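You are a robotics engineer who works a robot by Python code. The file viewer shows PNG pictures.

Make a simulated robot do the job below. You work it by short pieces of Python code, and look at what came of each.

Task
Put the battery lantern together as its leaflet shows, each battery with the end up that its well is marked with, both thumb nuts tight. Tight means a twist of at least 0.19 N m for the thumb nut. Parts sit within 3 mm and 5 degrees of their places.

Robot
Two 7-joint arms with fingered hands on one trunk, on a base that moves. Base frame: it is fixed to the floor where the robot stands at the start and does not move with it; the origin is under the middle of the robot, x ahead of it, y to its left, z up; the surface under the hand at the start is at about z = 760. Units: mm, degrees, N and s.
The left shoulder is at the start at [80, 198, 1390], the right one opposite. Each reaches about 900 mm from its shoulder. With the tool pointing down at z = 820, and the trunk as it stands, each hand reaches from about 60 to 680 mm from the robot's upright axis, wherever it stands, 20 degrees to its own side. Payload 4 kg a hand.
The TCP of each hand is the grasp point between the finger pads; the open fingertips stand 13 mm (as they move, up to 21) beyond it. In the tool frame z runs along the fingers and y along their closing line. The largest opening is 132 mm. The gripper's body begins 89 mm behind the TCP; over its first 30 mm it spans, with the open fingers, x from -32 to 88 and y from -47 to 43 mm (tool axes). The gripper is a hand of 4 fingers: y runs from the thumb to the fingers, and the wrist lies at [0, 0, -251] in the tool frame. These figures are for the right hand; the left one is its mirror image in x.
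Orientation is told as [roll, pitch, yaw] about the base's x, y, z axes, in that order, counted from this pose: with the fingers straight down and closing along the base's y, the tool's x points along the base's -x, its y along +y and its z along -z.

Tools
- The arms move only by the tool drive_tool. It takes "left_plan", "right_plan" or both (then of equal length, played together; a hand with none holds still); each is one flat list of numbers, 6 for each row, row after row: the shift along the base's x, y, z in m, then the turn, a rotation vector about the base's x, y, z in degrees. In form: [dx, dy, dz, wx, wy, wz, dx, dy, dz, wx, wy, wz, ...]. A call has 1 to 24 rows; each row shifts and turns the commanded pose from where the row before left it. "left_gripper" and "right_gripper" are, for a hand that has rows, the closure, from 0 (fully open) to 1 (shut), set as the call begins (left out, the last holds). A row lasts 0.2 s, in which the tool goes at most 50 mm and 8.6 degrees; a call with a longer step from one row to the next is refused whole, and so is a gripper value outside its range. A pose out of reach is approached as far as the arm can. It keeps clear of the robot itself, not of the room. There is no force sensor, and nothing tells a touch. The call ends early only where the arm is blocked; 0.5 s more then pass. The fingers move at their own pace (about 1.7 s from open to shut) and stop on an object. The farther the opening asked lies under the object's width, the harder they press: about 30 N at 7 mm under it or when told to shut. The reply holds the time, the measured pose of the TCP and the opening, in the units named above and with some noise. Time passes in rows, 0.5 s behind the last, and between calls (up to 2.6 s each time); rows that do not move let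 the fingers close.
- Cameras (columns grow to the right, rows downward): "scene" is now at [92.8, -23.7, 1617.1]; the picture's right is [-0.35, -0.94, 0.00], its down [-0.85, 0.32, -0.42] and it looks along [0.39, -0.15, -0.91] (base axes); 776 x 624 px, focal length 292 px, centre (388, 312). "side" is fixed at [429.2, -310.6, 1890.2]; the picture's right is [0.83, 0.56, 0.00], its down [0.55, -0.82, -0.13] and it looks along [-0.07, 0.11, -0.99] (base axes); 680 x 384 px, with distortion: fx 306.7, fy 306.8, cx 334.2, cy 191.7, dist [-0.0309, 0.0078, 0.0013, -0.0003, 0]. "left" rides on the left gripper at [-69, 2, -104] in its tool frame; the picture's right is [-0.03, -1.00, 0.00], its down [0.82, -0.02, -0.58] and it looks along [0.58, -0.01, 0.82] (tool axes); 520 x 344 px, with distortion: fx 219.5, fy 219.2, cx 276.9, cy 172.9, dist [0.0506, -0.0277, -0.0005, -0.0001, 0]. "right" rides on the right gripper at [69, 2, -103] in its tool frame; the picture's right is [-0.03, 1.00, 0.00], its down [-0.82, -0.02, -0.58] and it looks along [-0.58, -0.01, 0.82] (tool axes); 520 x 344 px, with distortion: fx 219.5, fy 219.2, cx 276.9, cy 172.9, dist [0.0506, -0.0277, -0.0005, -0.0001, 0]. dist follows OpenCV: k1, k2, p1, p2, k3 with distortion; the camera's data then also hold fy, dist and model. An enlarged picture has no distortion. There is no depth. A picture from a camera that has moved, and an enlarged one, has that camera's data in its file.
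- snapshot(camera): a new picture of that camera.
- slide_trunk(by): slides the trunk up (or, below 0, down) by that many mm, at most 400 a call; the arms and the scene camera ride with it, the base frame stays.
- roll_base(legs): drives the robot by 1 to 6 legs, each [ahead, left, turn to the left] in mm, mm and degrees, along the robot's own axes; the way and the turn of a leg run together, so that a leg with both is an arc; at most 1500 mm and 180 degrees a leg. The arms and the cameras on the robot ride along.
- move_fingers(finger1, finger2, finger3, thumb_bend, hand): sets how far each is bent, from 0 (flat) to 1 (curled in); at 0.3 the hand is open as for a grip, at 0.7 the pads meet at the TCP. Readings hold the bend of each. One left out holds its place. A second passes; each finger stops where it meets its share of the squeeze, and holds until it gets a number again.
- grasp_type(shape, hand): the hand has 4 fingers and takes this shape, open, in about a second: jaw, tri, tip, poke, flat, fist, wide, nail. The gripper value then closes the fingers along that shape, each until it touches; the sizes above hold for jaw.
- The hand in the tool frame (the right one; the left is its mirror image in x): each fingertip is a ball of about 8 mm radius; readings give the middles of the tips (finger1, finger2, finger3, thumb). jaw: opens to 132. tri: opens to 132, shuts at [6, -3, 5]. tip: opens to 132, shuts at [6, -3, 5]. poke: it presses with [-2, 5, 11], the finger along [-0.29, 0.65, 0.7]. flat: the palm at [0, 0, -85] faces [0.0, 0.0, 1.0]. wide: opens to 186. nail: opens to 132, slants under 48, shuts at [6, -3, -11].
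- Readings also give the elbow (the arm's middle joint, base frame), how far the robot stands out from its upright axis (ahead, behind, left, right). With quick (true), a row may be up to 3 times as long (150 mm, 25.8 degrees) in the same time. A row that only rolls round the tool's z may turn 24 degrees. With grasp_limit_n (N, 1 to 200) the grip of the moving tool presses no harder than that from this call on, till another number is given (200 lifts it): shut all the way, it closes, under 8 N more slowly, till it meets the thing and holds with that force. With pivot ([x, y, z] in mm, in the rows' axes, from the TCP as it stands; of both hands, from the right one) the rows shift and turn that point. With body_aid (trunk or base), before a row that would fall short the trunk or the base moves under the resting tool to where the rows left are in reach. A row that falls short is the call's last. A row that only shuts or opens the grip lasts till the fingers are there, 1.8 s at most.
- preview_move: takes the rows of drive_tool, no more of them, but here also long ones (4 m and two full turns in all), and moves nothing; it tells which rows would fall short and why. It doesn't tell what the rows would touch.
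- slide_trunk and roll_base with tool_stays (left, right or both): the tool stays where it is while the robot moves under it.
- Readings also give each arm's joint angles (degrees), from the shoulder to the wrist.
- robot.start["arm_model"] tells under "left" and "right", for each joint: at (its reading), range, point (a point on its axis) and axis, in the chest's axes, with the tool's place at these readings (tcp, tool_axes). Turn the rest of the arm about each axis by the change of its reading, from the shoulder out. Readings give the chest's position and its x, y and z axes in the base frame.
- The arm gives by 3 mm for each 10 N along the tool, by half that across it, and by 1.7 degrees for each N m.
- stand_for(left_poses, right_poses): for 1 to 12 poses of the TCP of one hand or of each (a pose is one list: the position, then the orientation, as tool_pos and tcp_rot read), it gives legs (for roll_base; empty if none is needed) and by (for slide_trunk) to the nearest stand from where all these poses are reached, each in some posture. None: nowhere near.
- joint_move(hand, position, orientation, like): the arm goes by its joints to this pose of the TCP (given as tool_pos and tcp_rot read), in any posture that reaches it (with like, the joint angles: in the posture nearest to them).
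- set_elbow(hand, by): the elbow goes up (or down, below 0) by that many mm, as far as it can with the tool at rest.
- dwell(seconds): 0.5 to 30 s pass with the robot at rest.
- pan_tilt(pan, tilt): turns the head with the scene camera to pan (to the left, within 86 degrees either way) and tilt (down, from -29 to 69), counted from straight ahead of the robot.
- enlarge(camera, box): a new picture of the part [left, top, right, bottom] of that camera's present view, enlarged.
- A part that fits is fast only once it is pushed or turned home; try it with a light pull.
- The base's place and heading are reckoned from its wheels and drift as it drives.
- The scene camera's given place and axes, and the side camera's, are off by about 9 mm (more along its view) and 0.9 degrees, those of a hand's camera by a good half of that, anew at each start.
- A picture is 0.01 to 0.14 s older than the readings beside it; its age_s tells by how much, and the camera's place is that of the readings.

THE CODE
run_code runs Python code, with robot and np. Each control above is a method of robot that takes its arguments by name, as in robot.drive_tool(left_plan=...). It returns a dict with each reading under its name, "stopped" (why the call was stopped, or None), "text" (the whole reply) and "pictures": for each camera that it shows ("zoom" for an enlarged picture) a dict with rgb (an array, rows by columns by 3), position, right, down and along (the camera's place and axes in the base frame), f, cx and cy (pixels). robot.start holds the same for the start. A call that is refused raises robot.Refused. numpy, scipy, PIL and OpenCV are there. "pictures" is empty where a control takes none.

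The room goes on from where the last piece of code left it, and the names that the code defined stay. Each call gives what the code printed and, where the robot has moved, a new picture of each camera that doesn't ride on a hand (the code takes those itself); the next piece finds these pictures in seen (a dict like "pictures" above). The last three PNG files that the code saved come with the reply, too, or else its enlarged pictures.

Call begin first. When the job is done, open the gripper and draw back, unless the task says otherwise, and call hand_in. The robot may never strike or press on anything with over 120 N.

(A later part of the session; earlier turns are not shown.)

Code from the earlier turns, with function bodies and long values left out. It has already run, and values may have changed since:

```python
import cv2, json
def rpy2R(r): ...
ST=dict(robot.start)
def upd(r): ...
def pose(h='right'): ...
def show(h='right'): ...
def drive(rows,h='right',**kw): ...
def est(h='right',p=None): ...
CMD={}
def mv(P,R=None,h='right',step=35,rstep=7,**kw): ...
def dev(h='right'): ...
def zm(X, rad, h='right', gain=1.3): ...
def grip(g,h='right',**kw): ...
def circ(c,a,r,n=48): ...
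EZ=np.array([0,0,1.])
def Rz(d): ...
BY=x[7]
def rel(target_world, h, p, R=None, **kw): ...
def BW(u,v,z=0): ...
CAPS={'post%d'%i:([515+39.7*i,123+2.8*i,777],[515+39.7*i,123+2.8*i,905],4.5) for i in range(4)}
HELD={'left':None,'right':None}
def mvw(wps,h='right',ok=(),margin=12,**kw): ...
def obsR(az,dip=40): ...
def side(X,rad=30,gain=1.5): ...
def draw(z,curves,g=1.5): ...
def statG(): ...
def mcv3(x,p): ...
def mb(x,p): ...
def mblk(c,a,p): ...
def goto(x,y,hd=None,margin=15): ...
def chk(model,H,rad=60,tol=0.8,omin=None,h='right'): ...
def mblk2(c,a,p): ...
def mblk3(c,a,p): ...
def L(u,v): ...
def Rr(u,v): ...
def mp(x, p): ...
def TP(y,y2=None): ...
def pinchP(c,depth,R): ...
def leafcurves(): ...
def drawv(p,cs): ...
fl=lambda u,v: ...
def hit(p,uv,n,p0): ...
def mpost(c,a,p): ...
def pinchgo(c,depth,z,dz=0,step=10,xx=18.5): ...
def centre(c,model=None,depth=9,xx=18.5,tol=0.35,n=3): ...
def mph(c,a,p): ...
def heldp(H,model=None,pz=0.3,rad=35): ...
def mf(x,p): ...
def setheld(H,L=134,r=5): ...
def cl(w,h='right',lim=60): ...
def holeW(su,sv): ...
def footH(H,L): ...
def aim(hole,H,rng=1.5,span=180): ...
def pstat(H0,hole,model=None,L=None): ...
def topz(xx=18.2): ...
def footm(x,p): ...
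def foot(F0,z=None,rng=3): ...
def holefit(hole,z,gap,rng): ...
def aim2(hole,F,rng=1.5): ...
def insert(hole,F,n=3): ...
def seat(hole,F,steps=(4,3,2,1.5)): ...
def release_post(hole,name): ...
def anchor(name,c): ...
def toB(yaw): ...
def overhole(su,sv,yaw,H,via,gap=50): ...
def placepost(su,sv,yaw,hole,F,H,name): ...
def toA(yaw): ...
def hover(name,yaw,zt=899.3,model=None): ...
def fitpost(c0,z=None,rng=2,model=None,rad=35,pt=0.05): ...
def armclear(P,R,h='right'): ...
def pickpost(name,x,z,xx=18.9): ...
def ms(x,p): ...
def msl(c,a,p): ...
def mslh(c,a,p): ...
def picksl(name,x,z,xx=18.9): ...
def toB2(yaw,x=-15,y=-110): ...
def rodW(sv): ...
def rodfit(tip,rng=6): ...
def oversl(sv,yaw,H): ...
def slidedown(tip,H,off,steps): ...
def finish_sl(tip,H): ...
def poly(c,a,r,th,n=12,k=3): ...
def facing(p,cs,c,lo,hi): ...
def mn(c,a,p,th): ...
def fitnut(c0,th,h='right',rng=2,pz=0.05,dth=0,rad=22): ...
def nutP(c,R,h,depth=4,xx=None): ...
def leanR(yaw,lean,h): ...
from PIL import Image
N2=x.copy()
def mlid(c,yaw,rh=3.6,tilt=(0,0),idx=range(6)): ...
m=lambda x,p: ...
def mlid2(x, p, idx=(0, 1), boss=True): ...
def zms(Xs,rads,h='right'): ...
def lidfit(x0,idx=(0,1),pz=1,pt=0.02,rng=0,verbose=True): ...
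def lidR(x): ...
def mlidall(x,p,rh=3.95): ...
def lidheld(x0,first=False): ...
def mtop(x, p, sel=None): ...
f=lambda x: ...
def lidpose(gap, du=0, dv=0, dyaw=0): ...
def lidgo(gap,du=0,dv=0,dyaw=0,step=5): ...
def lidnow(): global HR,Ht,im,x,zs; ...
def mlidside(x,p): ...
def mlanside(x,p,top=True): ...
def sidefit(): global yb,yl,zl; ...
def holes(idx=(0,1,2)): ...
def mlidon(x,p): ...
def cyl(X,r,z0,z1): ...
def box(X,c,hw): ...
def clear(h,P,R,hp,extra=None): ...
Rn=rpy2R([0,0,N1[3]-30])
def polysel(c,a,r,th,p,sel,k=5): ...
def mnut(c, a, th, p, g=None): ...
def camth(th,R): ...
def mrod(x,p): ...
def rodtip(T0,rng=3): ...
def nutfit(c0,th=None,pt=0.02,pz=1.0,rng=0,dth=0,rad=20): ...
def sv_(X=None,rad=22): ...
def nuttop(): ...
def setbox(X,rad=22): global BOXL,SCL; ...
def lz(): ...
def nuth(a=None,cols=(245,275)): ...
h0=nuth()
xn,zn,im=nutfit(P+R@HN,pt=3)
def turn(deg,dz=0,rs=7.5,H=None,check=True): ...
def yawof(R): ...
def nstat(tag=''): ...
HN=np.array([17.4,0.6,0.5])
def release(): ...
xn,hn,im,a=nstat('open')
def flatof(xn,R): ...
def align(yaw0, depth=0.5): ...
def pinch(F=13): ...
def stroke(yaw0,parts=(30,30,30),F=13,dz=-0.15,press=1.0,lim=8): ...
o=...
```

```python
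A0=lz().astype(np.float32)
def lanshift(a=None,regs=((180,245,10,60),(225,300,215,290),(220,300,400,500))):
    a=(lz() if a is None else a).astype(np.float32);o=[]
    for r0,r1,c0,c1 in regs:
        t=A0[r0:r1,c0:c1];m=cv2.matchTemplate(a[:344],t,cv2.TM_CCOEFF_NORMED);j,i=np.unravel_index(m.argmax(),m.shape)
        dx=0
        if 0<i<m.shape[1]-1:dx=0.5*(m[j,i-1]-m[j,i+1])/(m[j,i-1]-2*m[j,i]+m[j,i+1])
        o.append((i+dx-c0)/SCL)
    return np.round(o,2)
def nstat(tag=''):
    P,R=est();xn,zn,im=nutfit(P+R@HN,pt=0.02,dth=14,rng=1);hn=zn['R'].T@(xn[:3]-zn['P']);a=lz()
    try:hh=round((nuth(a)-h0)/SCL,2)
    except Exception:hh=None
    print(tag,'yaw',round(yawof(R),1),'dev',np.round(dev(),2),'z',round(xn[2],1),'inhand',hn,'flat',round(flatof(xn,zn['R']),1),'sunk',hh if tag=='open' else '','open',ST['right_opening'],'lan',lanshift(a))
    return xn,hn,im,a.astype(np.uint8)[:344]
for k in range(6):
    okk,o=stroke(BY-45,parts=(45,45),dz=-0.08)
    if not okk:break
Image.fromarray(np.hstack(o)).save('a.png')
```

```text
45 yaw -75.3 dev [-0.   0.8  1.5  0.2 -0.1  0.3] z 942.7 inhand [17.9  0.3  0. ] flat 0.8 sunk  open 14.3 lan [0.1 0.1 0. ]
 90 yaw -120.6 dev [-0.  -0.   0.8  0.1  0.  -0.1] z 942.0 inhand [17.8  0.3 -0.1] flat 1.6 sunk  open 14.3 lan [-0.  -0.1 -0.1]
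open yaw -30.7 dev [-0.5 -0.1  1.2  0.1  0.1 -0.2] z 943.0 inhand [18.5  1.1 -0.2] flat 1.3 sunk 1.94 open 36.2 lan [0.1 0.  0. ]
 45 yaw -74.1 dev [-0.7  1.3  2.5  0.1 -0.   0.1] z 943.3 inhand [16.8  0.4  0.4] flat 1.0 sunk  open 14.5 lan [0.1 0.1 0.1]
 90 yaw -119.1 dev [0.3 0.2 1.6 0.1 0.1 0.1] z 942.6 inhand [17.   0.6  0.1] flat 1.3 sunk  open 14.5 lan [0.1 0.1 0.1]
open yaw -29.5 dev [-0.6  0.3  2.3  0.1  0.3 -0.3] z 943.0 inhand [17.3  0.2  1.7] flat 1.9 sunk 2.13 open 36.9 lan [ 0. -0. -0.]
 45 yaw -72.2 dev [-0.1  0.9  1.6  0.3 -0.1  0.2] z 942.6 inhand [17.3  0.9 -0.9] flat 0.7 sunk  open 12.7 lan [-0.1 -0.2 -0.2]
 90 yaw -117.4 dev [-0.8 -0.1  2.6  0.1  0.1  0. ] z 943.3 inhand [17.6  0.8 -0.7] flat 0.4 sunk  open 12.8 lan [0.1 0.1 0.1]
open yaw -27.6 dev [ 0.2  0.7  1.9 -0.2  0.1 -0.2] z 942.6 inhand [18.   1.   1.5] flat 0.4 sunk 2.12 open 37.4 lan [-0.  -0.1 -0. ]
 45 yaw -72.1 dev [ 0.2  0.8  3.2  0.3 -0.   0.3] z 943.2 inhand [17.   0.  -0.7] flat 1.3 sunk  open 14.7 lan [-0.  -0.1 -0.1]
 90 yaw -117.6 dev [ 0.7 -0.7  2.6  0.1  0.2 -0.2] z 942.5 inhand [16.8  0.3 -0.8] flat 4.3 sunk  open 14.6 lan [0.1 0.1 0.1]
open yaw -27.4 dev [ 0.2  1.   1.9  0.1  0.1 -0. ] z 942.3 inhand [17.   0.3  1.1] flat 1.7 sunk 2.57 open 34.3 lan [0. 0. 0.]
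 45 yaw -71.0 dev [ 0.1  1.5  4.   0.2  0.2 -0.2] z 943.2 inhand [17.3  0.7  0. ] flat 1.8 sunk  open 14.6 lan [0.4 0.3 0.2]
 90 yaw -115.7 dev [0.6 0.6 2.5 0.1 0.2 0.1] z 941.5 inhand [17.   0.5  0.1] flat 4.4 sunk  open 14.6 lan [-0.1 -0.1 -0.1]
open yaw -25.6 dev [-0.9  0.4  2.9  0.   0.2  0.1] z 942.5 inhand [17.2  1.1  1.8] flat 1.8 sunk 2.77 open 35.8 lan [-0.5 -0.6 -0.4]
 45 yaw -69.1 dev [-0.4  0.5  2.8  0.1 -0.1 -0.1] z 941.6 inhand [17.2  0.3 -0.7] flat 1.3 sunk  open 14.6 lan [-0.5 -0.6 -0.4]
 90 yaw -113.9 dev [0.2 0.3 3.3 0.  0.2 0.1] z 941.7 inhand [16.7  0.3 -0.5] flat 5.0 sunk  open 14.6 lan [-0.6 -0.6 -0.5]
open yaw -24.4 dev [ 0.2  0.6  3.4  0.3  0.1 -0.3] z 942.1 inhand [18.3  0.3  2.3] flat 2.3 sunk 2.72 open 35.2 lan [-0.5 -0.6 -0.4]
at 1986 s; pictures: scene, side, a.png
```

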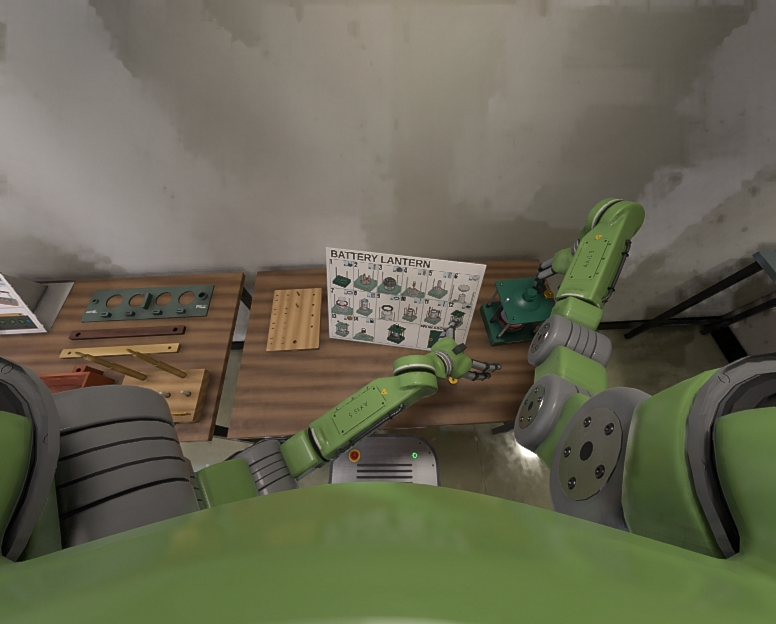

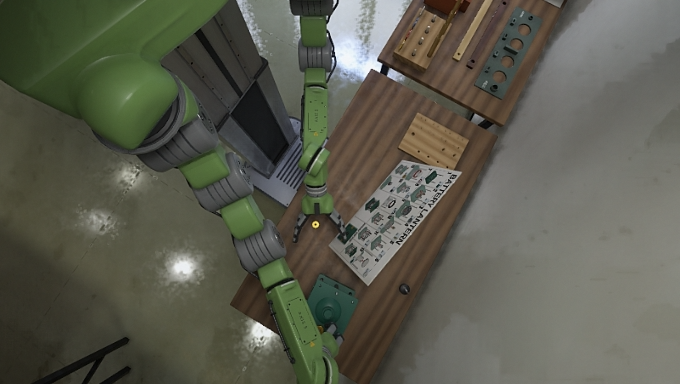

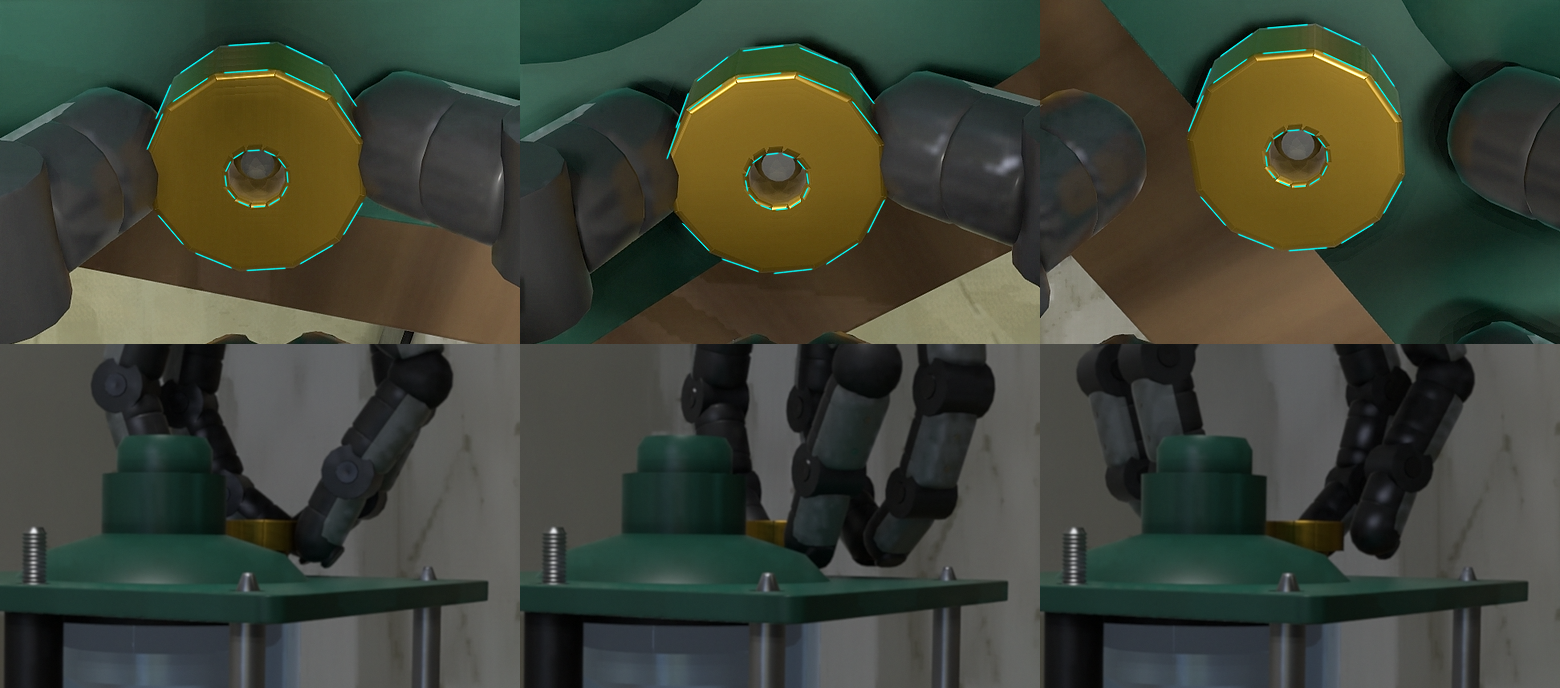

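```python
DZ0=[dev()[2]]
def release():
    dz=dev()[2]-DZ0[0]
    mv(CMD['right'][0]+[0,0,np.clip(dz,0,3)]);grip(0.73);upd(robot.dwell(seconds=0.5))
def stroke(yc,F=13,n=3,press=1.0,lim=9,span=46):
    align(yc+span-6);DZ0[0]=dev()[2];pinch(F);o=[];tot=0
    y0=yawof(est()[1]);ang=y0-(yc-span);l0=lanshift()
    if press:mv(CMD['right'][0]-[0,0,press])
    for i in range(n):
        turn(-ang/n,-ang/n/360);tot+=ang/n;upd(robot.dwell(seconds=0.5));xn,hn,im,a=nstat(' %d'%tot);o.append(np.vstack([im,a]))
        fl=flatof(xn,est()[1]);dv=dev()
        if abs(fl)>lim or dv[5]>0.5 or ST['right_opening']<10 or np.abs(lanshift(a)-l0).max()>1.2:
            print('resists');return False,o
    release();turn(90,rs=8);upd(robot.dwell(seconds=0.5));xn,hn,im,a=nstat('open');o.append(np.vstack([im,a]))
    return True,o
print(ST['chest position'])
for k in range(6):
    okk,o=stroke(BY-90)
    if not okk:break
Image.fromarray(np.hstack(o)).resize((390*len(o),516)).save('a.png');print(ST['chest position'])
```

```text
[24.8, -120.2, 1396.6]
 25 yaw -76.9 dev [ 0.2  0.6  2.9  0.3  0.1 -0.1] z 941.3 inhand [16.9  1.1 -0.1] flat 0.2 sunk  open 12.7 lan [-0.5 -0.6 -0.5]
 50 yaw -102.0 dev [-0.6  0.8  3.   0.2  0.1 -0.1] z 941.2 inhand [17.1  1.2 -0.1] flat 1.3 sunk  open 12.6 lan [-0.5 -0.6 -0.4]
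 75 yaw -127.0 dev [ 0.5  0.1  3.8  0.1 -0.1  0.1] z 941.9 inhand [17.   1.3 -0.1] flat 3.6 sunk  open 12.6 lan [-0.5 -0.6 -0.5]
open yaw -37.3 dev [ 0.7  0.6  3.4 -0.1  0.1 -0.1] z 941.7 inhand [16.9  1.2  0.1] flat 1.4 sunk 3.49 open 36.8 lan [-0.5 -0.6 -0.5]
 30 yaw -66.1 dev [-0.2  0.1  2.8 -0.2 -0.2 -0.1] z 940.8 inhand [17.3 -0.  -0.4] flat 0.4 sunk  open 13.4 lan [-0.4 -0.5 -0.4]
 60 yaw -96.7 dev [ 0.3  1.1  3.6  0.1  0.1 -0.3] z 941.5 inhand [17.1  0.2 -0.2] flat 1.4 sunk  open 13.2 lan [-0.6 -0.7 -0.5]
 90 yaw -126.7 dev [-0.4 -0.1  3.4 -0.   0.2  0. ] z 941.3 inhand [17.2  0.1 -0.4] flat 0.9 sunk  open 13.2 lan [-0.7 -0.7 -0.6]
open yaw -36.9 dev [-0.2  0.8  4.   0.1 -0.2 -0.2] z 942.4 inhand [17.3 -0.2 -0.3] flat 1.2 sunk 3.66 open 35.2 lan [-0.5 -0.6 -0.4]
 30 yaw -65.9 dev [0.  0.8 3.1 0.3 0.1 0.2] z 941.0 inhand [17.8  0.6 -0.8] flat 1.4 sunk  open 13.7 lan [-0.5 -0.6 -0.5]
 60 yaw -96.5 dev [ 0.1  0.2  3.9  0.1  0.1 -0. ] z 940.6 inhand [17.1  0.7  0.1] flat 1.0 sunk  open 14.2 lan [-0.7 -0.8 -0.6]
 91 yaw -126.9 dev [-0.9  0.   3.7  0.1 -0.1 -0.1] z 941.4 inhand [17.3  0.5 -0.9] flat 3.3 sunk  open 14.3 lan [-0.6 -0.8 -0.6]
open yaw -37.1 dev [-0.6  2.   4.7  0.1  0.1 -0.3] z 942.0 inhand [17.3  0.3  0.4] flat 1.8 sunk 3.97 open 36.5 lan [-0.5 -0.6 -0.5]
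 30 yaw -65.7 dev [ 0.2  1.   3.5  0.   0.2 -0.4] z 940.6 inhand [17.7  0.7 -0.4] flat 0.9 sunk  open 13.4 lan [-0.6 -0.7 -0.6]
 61 yaw -96.3 dev [-0.3  1.2  3.6  0.2  0.1 -0.3] z 940.4 inhand [17.3  0.5 -0.2] flat 5.4 sunk  open 14.5 lan [-0.6 -0.7 -0.6]
 91 yaw -127.0 dev [-0.3  0.4  4.6 -0.1  0.2 -0.3] z 941.7 inhand [17.5  0.4 -0.6] flat 2.5 sunk  open 14.9 lan [-0.4 -0.6 -0.4]
open yaw -37.2 dev [-0.   1.6  4.5  0.2 -0.3 -0.6] z 941.4 inhand [17.5  0.5  0.3] flat 1.7 sunk 4.16 open 35.4 lan [-0.5 -0.5 -0.4]
 30 yaw -65.6 dev [-0.2  1.8  3.9  0.1  0.1 -0.3] z 941.1 inhand [17.6  0.9 -0.9] flat 1.4 sunk  open 14.9 lan [-0.5 -0.6 -0.5]
 61 yaw -96.1 dev [ 1.   1.7  4.8 -0.1  0.2 -0.2] z 941.4 inhand [17.4  0.7 -0.4] flat 1.5 sunk  open 14.9 lan [-0.6 -0.7 -0.5]
 91 yaw -126.6 dev [-1.   0.6  3.1 -0.1  0.2 -0.2] z 939.1 inhand [17.3  0.3  0.1] flat 6.3 sunk  open 14.5 lan [-0.4 -0.4 -0.3]
open yaw -36.8 dev [ 0.2  0.4  4.4  0.3  0.3 -0.5] z 941.8 inhand [17.8  0.9 -1. ] flat 2.4 sunk 4.47 open 35.5 lan [-0.6 -0.7 -0.5]
 30 yaw -64.7 dev [ 0.8  1.6  4.3 -0.1  0.2  0.1] z 940.7 inhand [17.2  0.2  0.2] flat 0.5 sunk  open 14.2 lan [-0.4 -0.5 -0.4]
 61 yaw -95.8 dev [ 0.8  1.   4.6  0.2 -0.1 -0.1] z 940.1 inhand [16.9  0.4  1.1] flat -1.2 sunk  open 14.3 lan [-0.5 -0.6 -0.4]
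 92 yaw -127.0 dev [ 0.9  1.4  3.9  0.1  0.  -0.3] z 940.1 inhand [17.2  0.4  0.3] flat 0.7 sunk  open 14.3 lan [-0.6 -0.7 -0.5]
open yaw -37.1 dev [ 0.6  1.4  3.7  0.   0.2 -0.4] z 940.0 inhand [17.7 -0.1  0.2] flat 1.7 sunk 4.74 open 35.4 lan [-0.6 -0.6 -0.5]
[23.8, -120.7, 1396.2]
at 2081 s; pictures: scene, side, a.png
```

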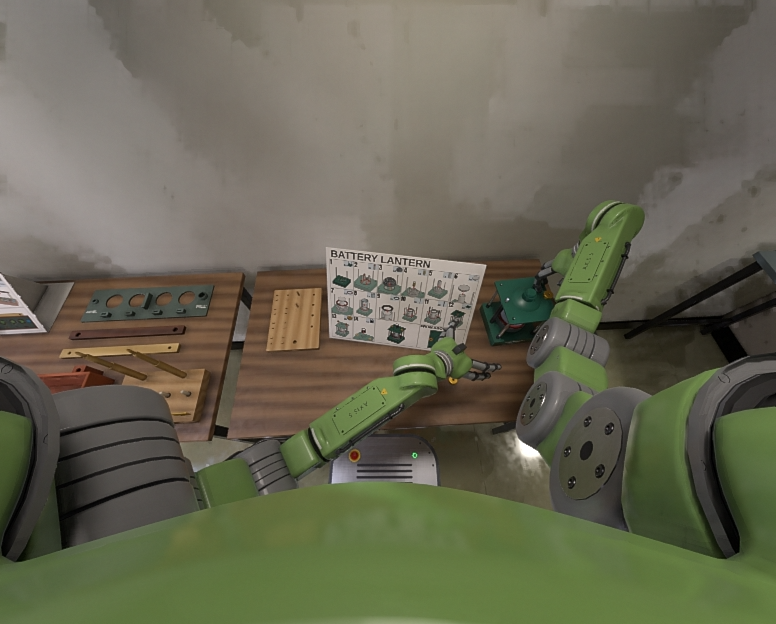

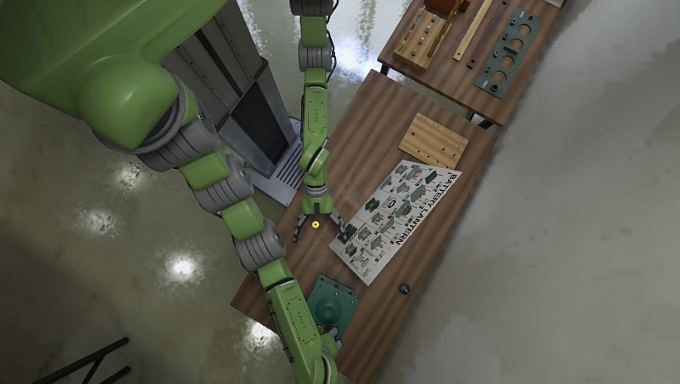

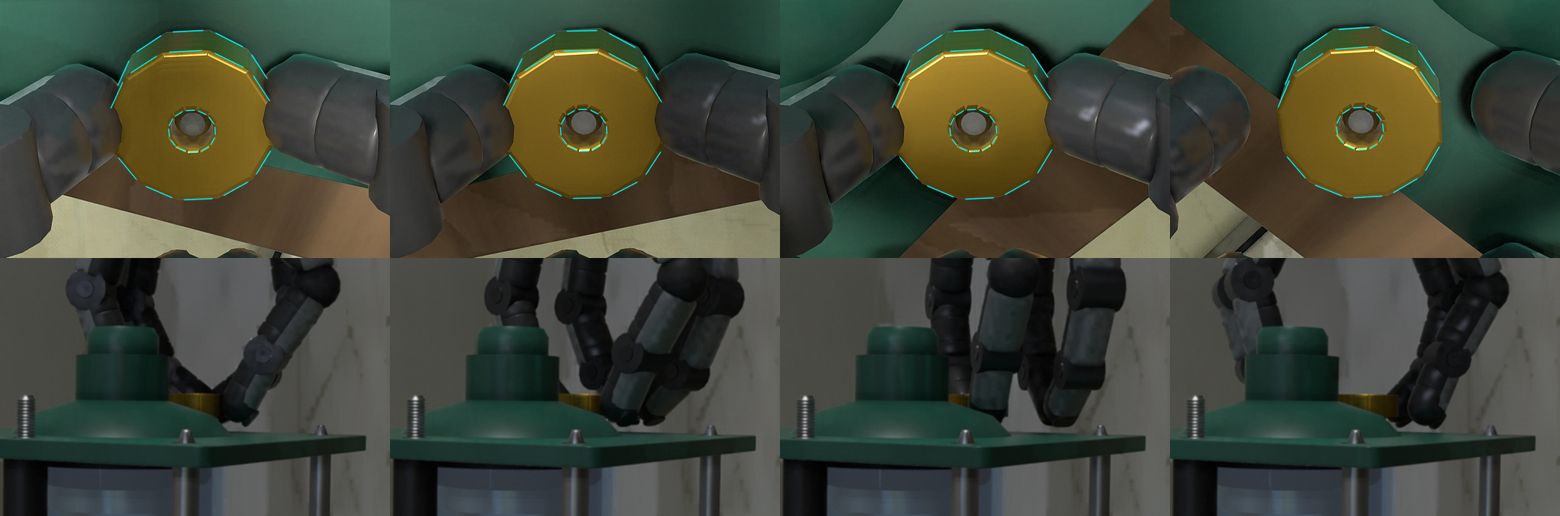

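```python
for k in range(4):
    okk,o=stroke(BY-90,n=4)
    if not okk:break
Image.fromarray(np.hstack(o)).resize((330*len(o),437)).save('a.png');print(ST['chest position'])
```

```text
22 yaw -58.1 dev [-0.3  2.4  4.4  0.3  0.1 -0.2] z 940.2 inhand [17.5  1.2  0. ] flat 1.0 sunk  open 13.4 lan [-0.5 -0.6 -0.5]
 45 yaw -81.0 dev [-0.6  1.2  4.6  0.2 -0.2 -0.2] z 940.4 inhand [17.8  1.2 -0. ] flat 0.9 sunk  open 13.4 lan [-0.4 -0.5 -0.5]
 68 yaw -104.0 dev [-0.5  1.5  4.6  0.2  0.1 -0.3] z 940.3 inhand [17.9  0.9  0. ] flat 1.6 sunk  open 13.4 lan [-0.4 -0.5 -0.5]
 91 yaw -127.0 dev [-0.3  2.   4.   0.3  0.1 -0.3] z 939.7 inhand [17.8  0.3  0. ] flat 2.1 sunk  open 13.5 lan [-0.4 -0.6 -0.5]
open yaw -37.1 dev [-0.6  1.7  4.4  0.2  0.  -0.4] z 940.1 inhand [17.5  1.5 -0. ] flat 2.4 sunk 4.95 open 35.0 lan [-0.5 -0.6 -0.5]
 23 yaw -57.6 dev [-0.5  1.1  5.1  0.  -0.1 -0.2] z 940.5 inhand [17.8  0.2 -0.2] flat 1.6 sunk  open 12.9 lan [-0.5 -0.6 -0.5]
 46 yaw -80.5 dev [-0.4  1.5  5.5  0.2  0.2  0. ] z 940.8 inhand [17.5  0.2 -0.2] flat 4.3 sunk  open 12.9 lan [-0.7 -0.8 -0.7]
 69 yaw -103.8 dev [ 0.2  1.1  5.4  0.1  0.1 -0.2] z 940.6 inhand [17.7  0.1 -0.1] flat 6.1 sunk  open 12.9 lan [-0.6 -0.7 -0.6]
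 92 yaw -126.8 dev [-0.2  1.4  4.2  0.1  0.2 -0.1] z 939.4 inhand [17.   0.2 -0.3] flat 10.6 sunk  open 12.9 lan [-0.3 -0.4 -0.4]
resists
[23.4, -119.3, 1396.2]
at 2111 s; pictures: scene, side, a.png
```

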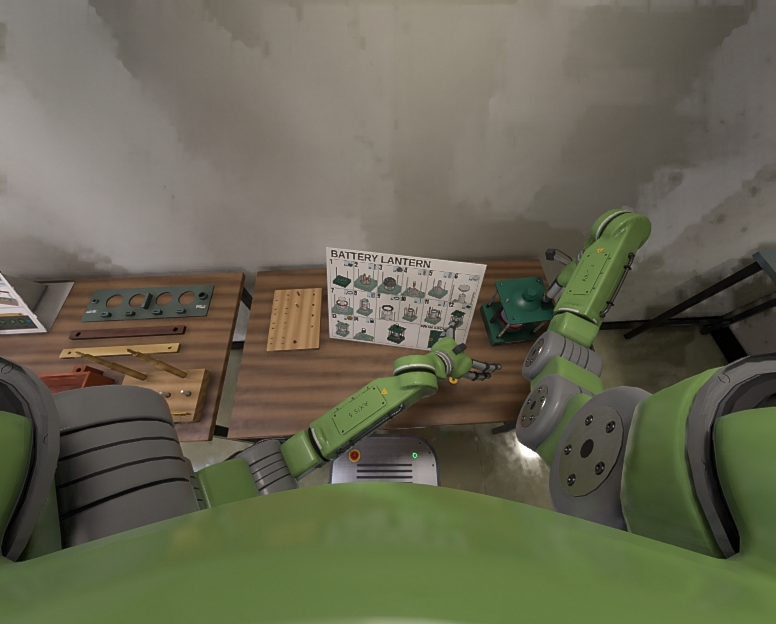

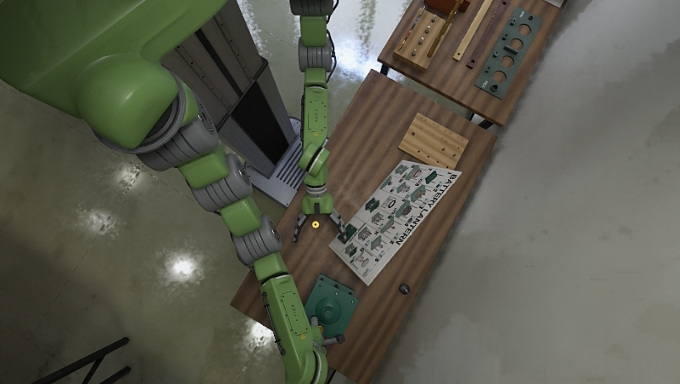

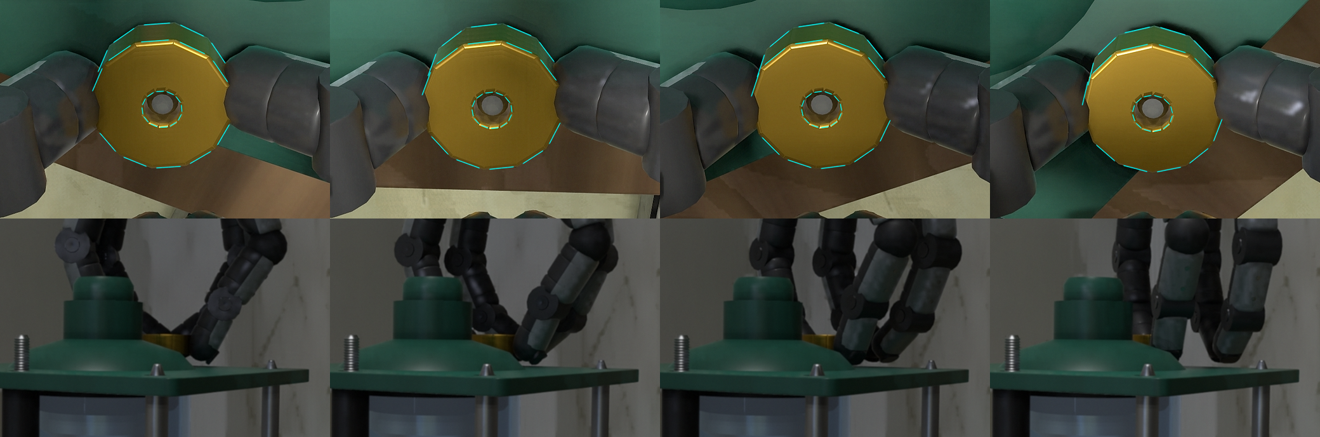

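```python
release();turn(45,rs=8);upd(robot.dwell(seconds=0.5));xn,hn,im,a=nstat('open');NT1=xn.copy()
mv(CMD['right'][0]+[0,0,55],step=12);upd(robot.dwell(seconds=0.5));CMD['right']=est();HELD['right']=None;show()
w=[((350,-250,930),None),((300,-130,930),obsR(-65,42))];cl(w,'left')
```

```text
open yaw -82.0 dev [ 0.1  1.4  5.7  0.2  0.  -0.3] z 940.7 inhand [17.2  0.2  0. ] flat -3.5 sunk 4.47 open 36.4 lan [-0.5 -0.6 -0.5]
right pos [ 560.7 -573.4  994.9] rot [ -0.1   0.1 -82.1] open 36.4 q [ 32.   25.1  25.6  61.6 120.7 147.1  82.6] t 2117.6
every row is in reach {}
at 2118 s; pictures: scene, side, 5490_zoom.png, 5491_zoom.png
```

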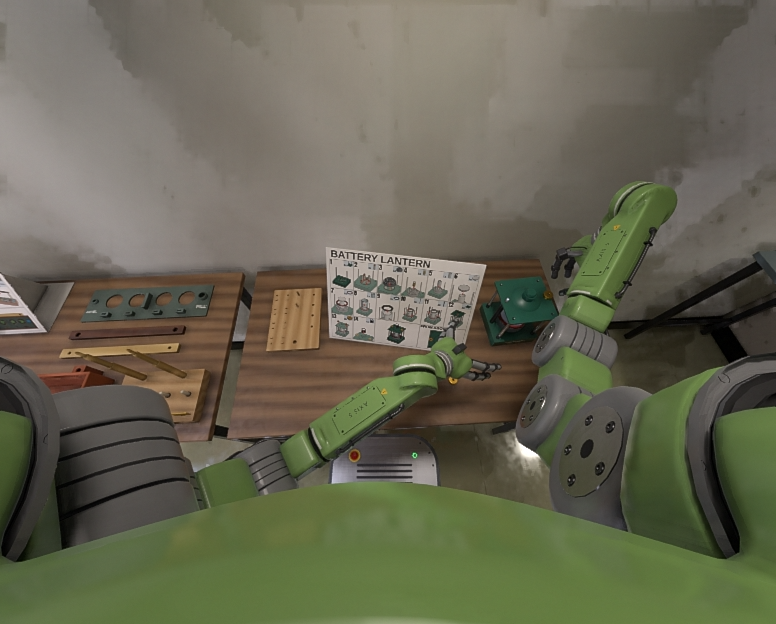

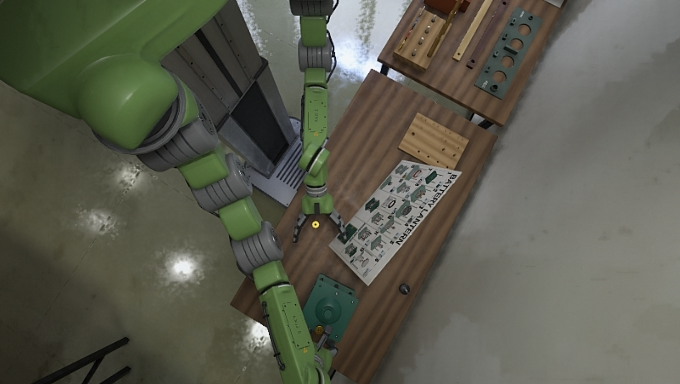

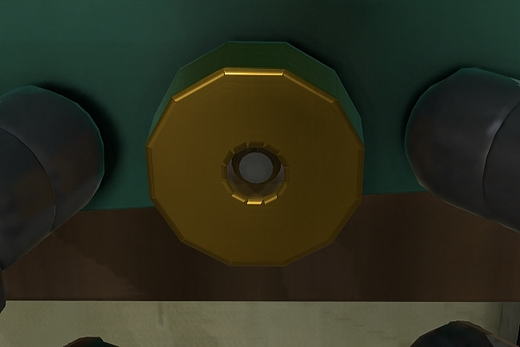

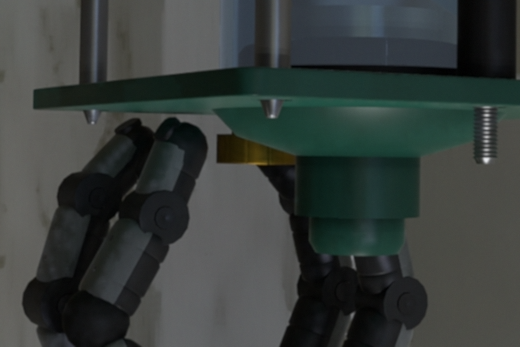

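```python
w=[((360,-250,930),None),((340,-90,900),obsR(-60,45)),((350,10,890),obsR(-55,55))];cl(w,'left');mvw(w,'left',step=25);show('left')
Rn=rpy2R([0,0,20.7]);N2=np.array([355,-311,776.5])
w=[((470,-620,995),rpy2R([0,0,-40])),((400,-600,940),rpy2R([0,0,0])),((370,-500,870),Rn),(nutP(N2,Rn,'right')+[0,0,55],Rn)];cl(w)
mvw(w,step=25,ok=('nut2',));upd(robot.dwell(seconds=0.7));show()
xn,zn,im=nutfit(N2,rng=5,dth=14,pz=1.5);print(xn,zn['R'].T@(xn[:3]-zn['P']));Image.fromarray(im).save('a.png')
```

```text
left hand would fall short: row 3 (row 3: the arm would meet the robot's body; short by 35.0 mm and 4.0 degrees; the last pose is in reach with the trunk moved by -150.0 mm; with body_aid the robot looks for a place from which the rows are in reach) {}
Traceback (most recent call last):
  File "code291", line 1, in <module>
    w=[((360,-250,930),None),((340,-90,900),obsR(-60,45)),((350,10,890),obsR(-55,55))];cl(w,'left');mvw(w,'left',step=25);show('left')
                                                                                                    ~~~^^^^^^^^^^^^^^^^^^
  File "code71", line 52, in mvw
    return mvw0(wps,h,**kw)
  File "code18", line 20, in mvw
    if not t.startswith('every'): raise RuntimeError(t)
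                                  ^^^^^^^^^^^^^^^^^^^^^
RuntimeError: left hand would fall short: row 3 (row 3: the arm would meet the robot's body; short by 35.0 mm and 4.0 degrees; the last pose is in reach with the trunk moved by -150.0 mm; with body_aid the robot looks for a place from which the rows are in reach)
at 2118 s; pictures: scene, side
```

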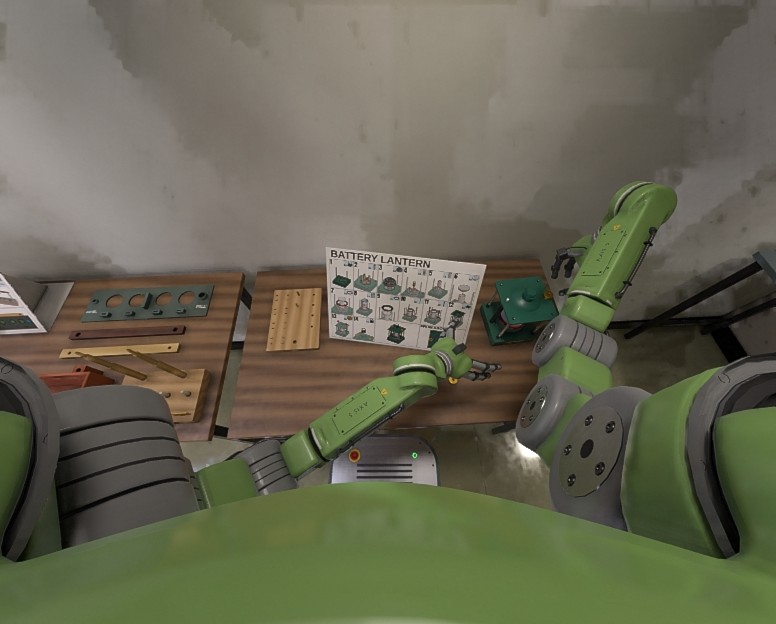

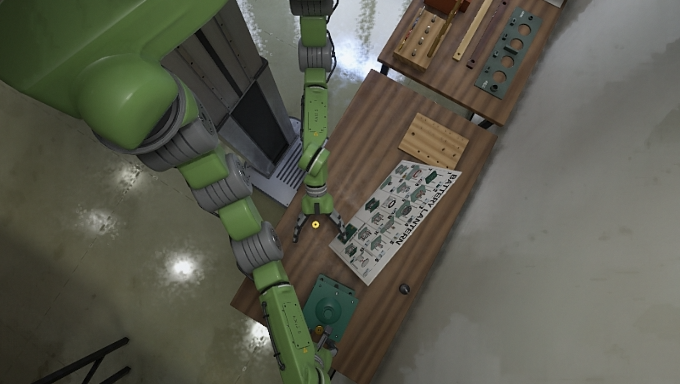

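```python
grip(0.6,'left')
w=[((360,-270,900),leanR(130,30,'left')),((360,-170,870),leanR(150,15,'left')),((365,-40,860),leanR(170,15,'left'))];cl(w,'left');mvw(w,'left',step=25);show('left')
Rn=rpy2R([0,0,20.7]);N2=np.array([355,-311,776.5])
w=[((470,-620,995),rpy2R([0,0,-40])),((400,-600,940),rpy2R([0,0,0])),((370,-500,870),Rn),(nutP(N2,Rn,'right')+[0,0,55],Rn)];cl(w)
mvw(w,step=25,ok=('nut2',));upd(robot.dwell(seconds=0.7));show()
xn,zn,im=nutfit(N2,rng=5,dth=14,pz=1.5);print(xn,zn['R'].T@(xn[:3]-zn['P']));Image.fromarray(im).save('a.png')
```

```text
every row is in reach {}
left pos [363.2 -42.  860.6] rot [  0.1  14.7 170.2] open 52.6 q [-30.5 -44.   45.9  93.9  25.2 -98.  -41.2] t 2123.4
every row is in reach {'leaflet': 55, 'table': 57, 'lp_nr': 50, 'slv-1': 59, 'rod-1': 44, 'lid': 42, 'boss': 46, 'dome': 58}
right pos [ 371.4 -302.9  832.5] rot [ 0.   0.1 20.9] open 36.4 q [ -0.4 -32.3  35.2  93.6 139.6 119.1  31.1] t 2131.1
[ 356.7 -312.4  775.7 -159.6    0.    -0. ] [15.7 -3.8 56.9]
at 2131 s; pictures: scene, side, a.png
```

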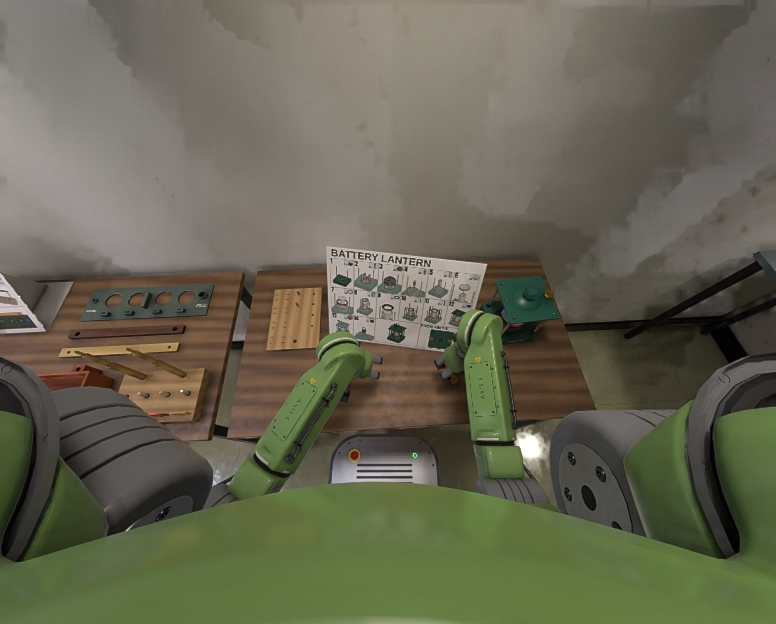

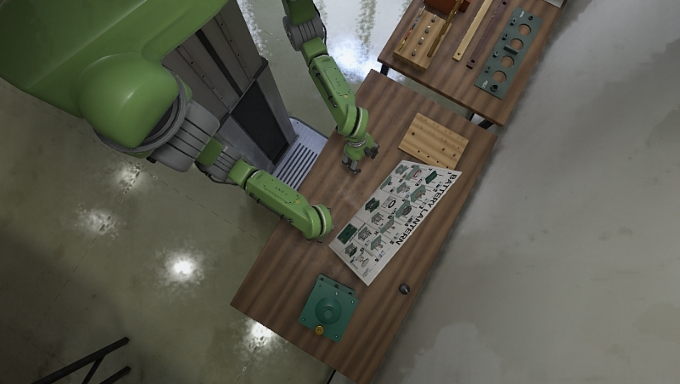

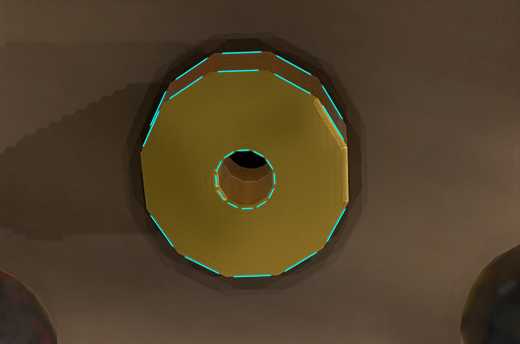

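```python
HN=np.array([17.6,0.3,0.8]);del CAPS['nut2']
rel(xn[:3]-zn['R']@HN+[0,0,12],'right',zn,step=12);upd(robot.dwell(seconds=0.5))
xn,zn,im=nutfit(xn[:3],rng=1.5,dth=6);print(xn,zn['R'].T@(xn[:3]-zn['P']))
rel(xn[:3]-zn['R']@HN,'right',zn,step=5);upd(robot.dwell(seconds=0.5))
xn=align(20.5);xn,zn,im0=nutfit(xn[:3],rng=1,dth=6);print(xn,zn['R'].T@(xn[:3]-zn['P']))
grip(1.0,grasp_limit_n=7);upd(robot.dwell(seconds=1));grip(1.0,grasp_limit_n=13);upd(robot.dwell(seconds=0.5));print(ST['right_fingertips'])
mv(CMD['right'][0]+[0,0,25],step=7);upd(robot.dwell(seconds=0.7));print(ST['right_fingertips'])
xn,zn,im=nutfit(xn[:3]+[0,0,25],rng=1.5,pt=3);print(xn,zn['R'].T@(xn[:3]-zn['P']));Image.fromarray(np.hstack([im0,im])).save('a.png')
```

```text
[ 355.8 -311.9  775.6 -159.6    0.    -0. ] [18.8  0.5 12.3]
[ 356.7 -312.   775.9 -159.6    0.    -0. ] [17.3  0.9  1.3]
[[18.0, 19.4, 4.8], [-17.9, 3.7, 5.2], [-18.1, -6.0, 4.1], [18.4, -16.7, 5.2]]
[[18.0, 19.4, 4.8], [-17.9, 3.7, 5.2], [-18.1, -6.0, 4.1], [18.4, -16.7, 5.2]]
[ 357.1 -310.8  800.9 -159.4    1.6    0.5] [17.2  1.   1. ]
at 2142 s; pictures: scene, side, a.png
```

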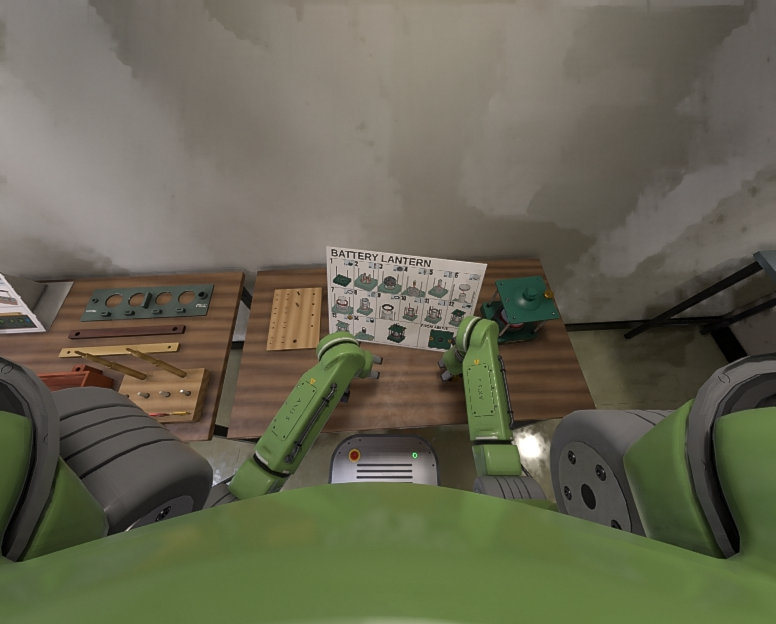

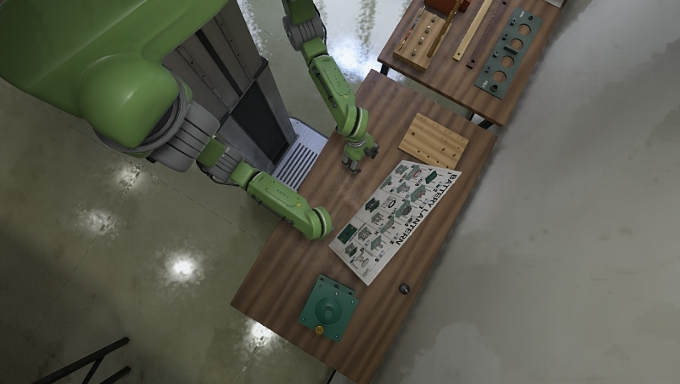

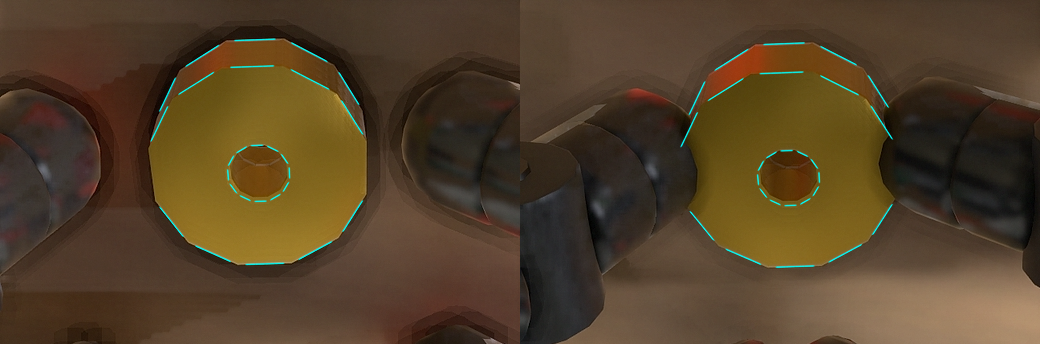

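```python
HN=zn['R'].T@(xn[:3]-zn['P']);HELD['right']=np.array([np.r_[HN+[0,0,4],12],np.r_[HN+[0,0,9],6]])
CAPS['nutA']=(BW(0,-57.65,132),BW(0,-57.65,133),13)
T=BW(0,57.65,140.7);Rs=rpy2R([0,0,BY+135])
w=[((370,-420,850),None),((385,-560,900),rpy2R([0,0,45])),((420,-570,995),rpy2R([0,0,70])),((480,-490,1000),rpy2R([0,0,120])),(T+[0,0,45]-Rs@HN-Rs[:,0]*6,Rs)];cl(w)
mvw(w,step=20,margin=10,ok=('table',));upd(robot.dwell(seconds=0.7));show();print(ST['right_fingertips'],armclear(*CMD['right']))
w=[((360,-170,870),leanR(150,15,'left')),((355,-270,900),leanR(130,30,'left')),((375,-300,930),obsR(-45,38))];cl(w,'left')
s=zm(T,60);Image.fromarray(draw(s,[circ(T,EZ,2.8)])).save('b.png')
```

```text
every row is in reach {'leaflet': 29, 'table': 27, 'lp_nl': 47, 'lp_fl': 58, 'slv+1': 44, 'rod+1': 29, 'lan': 52, 'lid': 42, 'boss': 28, 'dome': 43}
right pos [ 519.  -426.   982.5] rot [  0.2  -0.2 144.1] open 11.9 q [  17.1  -13.8   73.8   47.3  127.9  137.2 -121.2] t 2150.5
[[18.0, 19.4, 4.8], [-17.9, 3.7, 5.2], [-18.1, -6.0, 4.1], [18.4, -16.7, 5.2]] (117, array([ 522., -428., 1165.]), array([  17.,  -13.,   73.,   47.,  128.,  137., -121.]))
every row is in reach {}
at 2150 s; pictures: scene, side, b.png
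```

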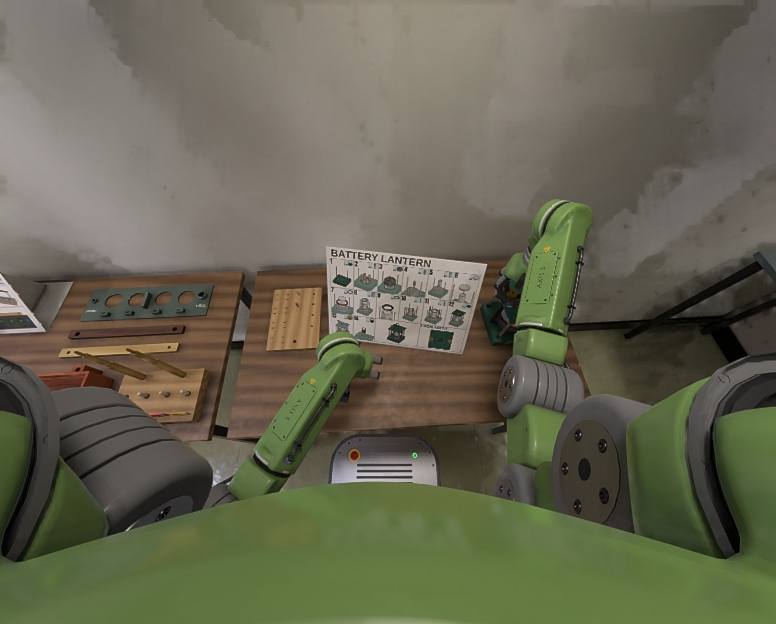

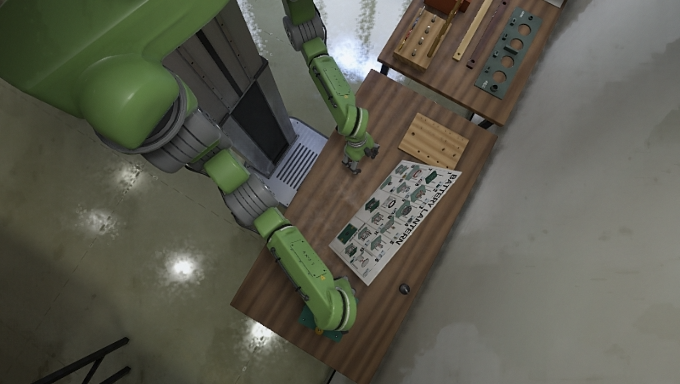

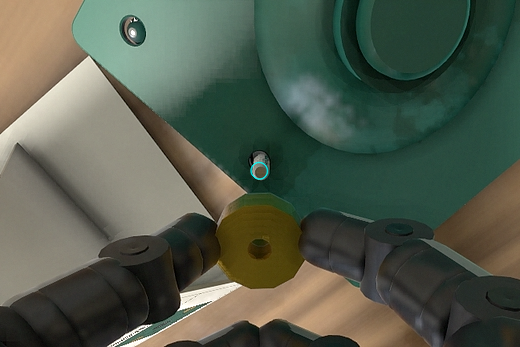

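```python
w=[((360,-170,870),leanR(150,15,'left')),((350,-270,900),leanR(135,30,'left')),((365,-345,925),obsR(-38,38))];cl(w,'left');mvw(w,'left',step=25);grip(0.1,'left')
w=[(T+[0,0,28]-Rs@HN-Rs[:,0]*11,Rs)];cl(w);mvw(w,step=8,margin=5);upd(robot.dwell(seconds=0.7))
xr,zr,im=rodtip(T);print(xr,T,zr['R'].T@(xr-zr['P']))
xn,zn,im2=nutfit(zr['P']+zr['R']@HN,pt=3);HN=zn['R'].T@(xn[:3]-zn['P']);print(xn,HN)
Image.fromarray(np.hstack([im[:344],im2,side(T+[0,20,25],60)[:344]])).save('a.png')
```

```text
every row is in reach {}
every row is in reach {'leaflet': 25, 'lp_nl': 36, 'lp_fl': 51, 'slv+1': 28, 'rod+1': 14, 'lan': 37, 'lid': 25, 'boss': 31, 'dome': 31}
[ 538.9 -442.7  937.3] [ 540.  -442.1  937.2] [29.3  0.8 26.7]
[ 528.9 -435.6  962.7  -36.2   -1.5    1.5] [17.1  1.   1.3]
at 2157 s; pictures: scene, side, a.png
```

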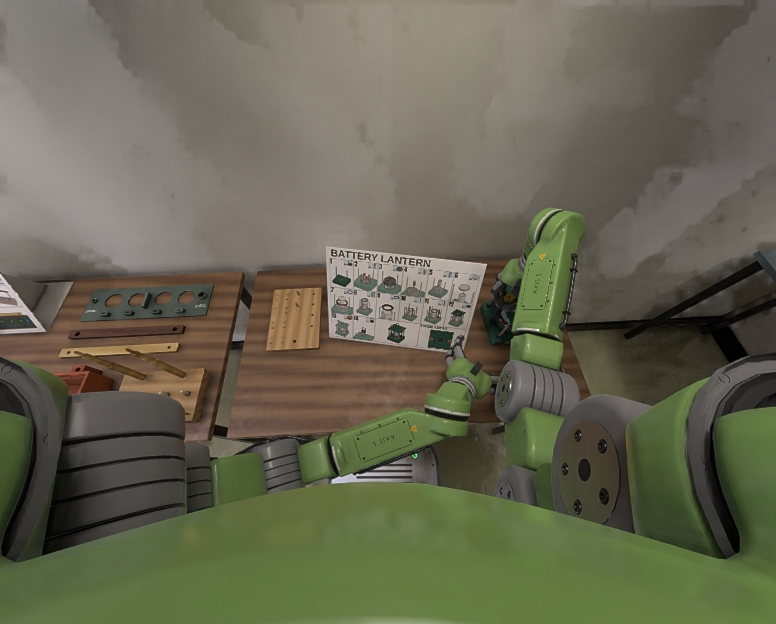

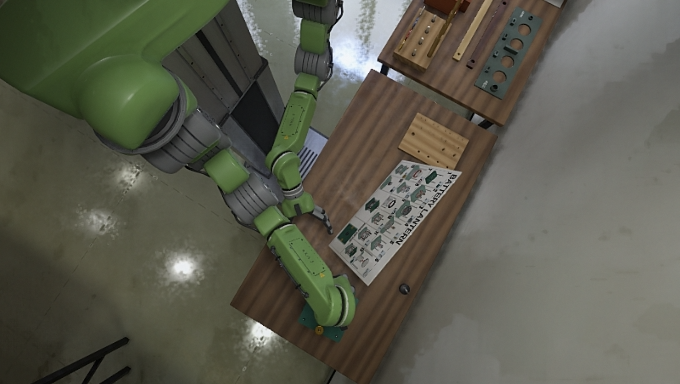

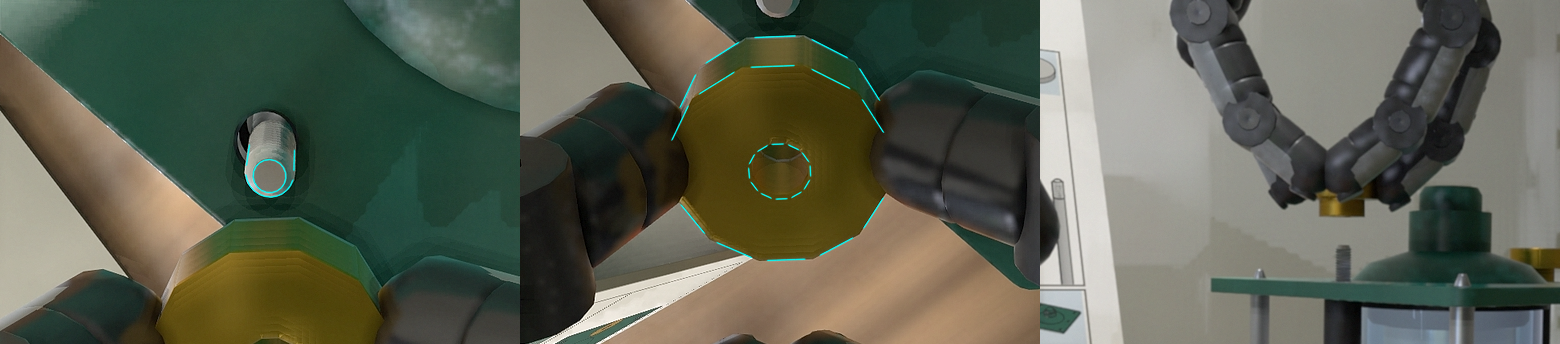

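```python
tr=zr['R'].T@(xr-zr['P']);dl=zr['R']@(tr-HN);print(dl)
mv(CMD['right'][0]+[dl[0],dl[1],dl[2]+19],step=4);upd(robot.dwell(seconds=0.7));d0=dev();print(d0,est()[0]+est()[1]@HN)
setbox(T+[0,0,6]);print(SCL);Image.fromarray(cv2.resize(np.clip(lz()*1.5,0,255).astype(np.uint8),(1040,688))).save('a.png')
```

```text
[ 10.   -7.  -25.4]
[-1.8  0.4 -1.4 -0.   0.3 -0. ] [ 539.2 -442.2  957.2]
4.064530561353731
at 2159 s; pictures: scene, side, a.png
```

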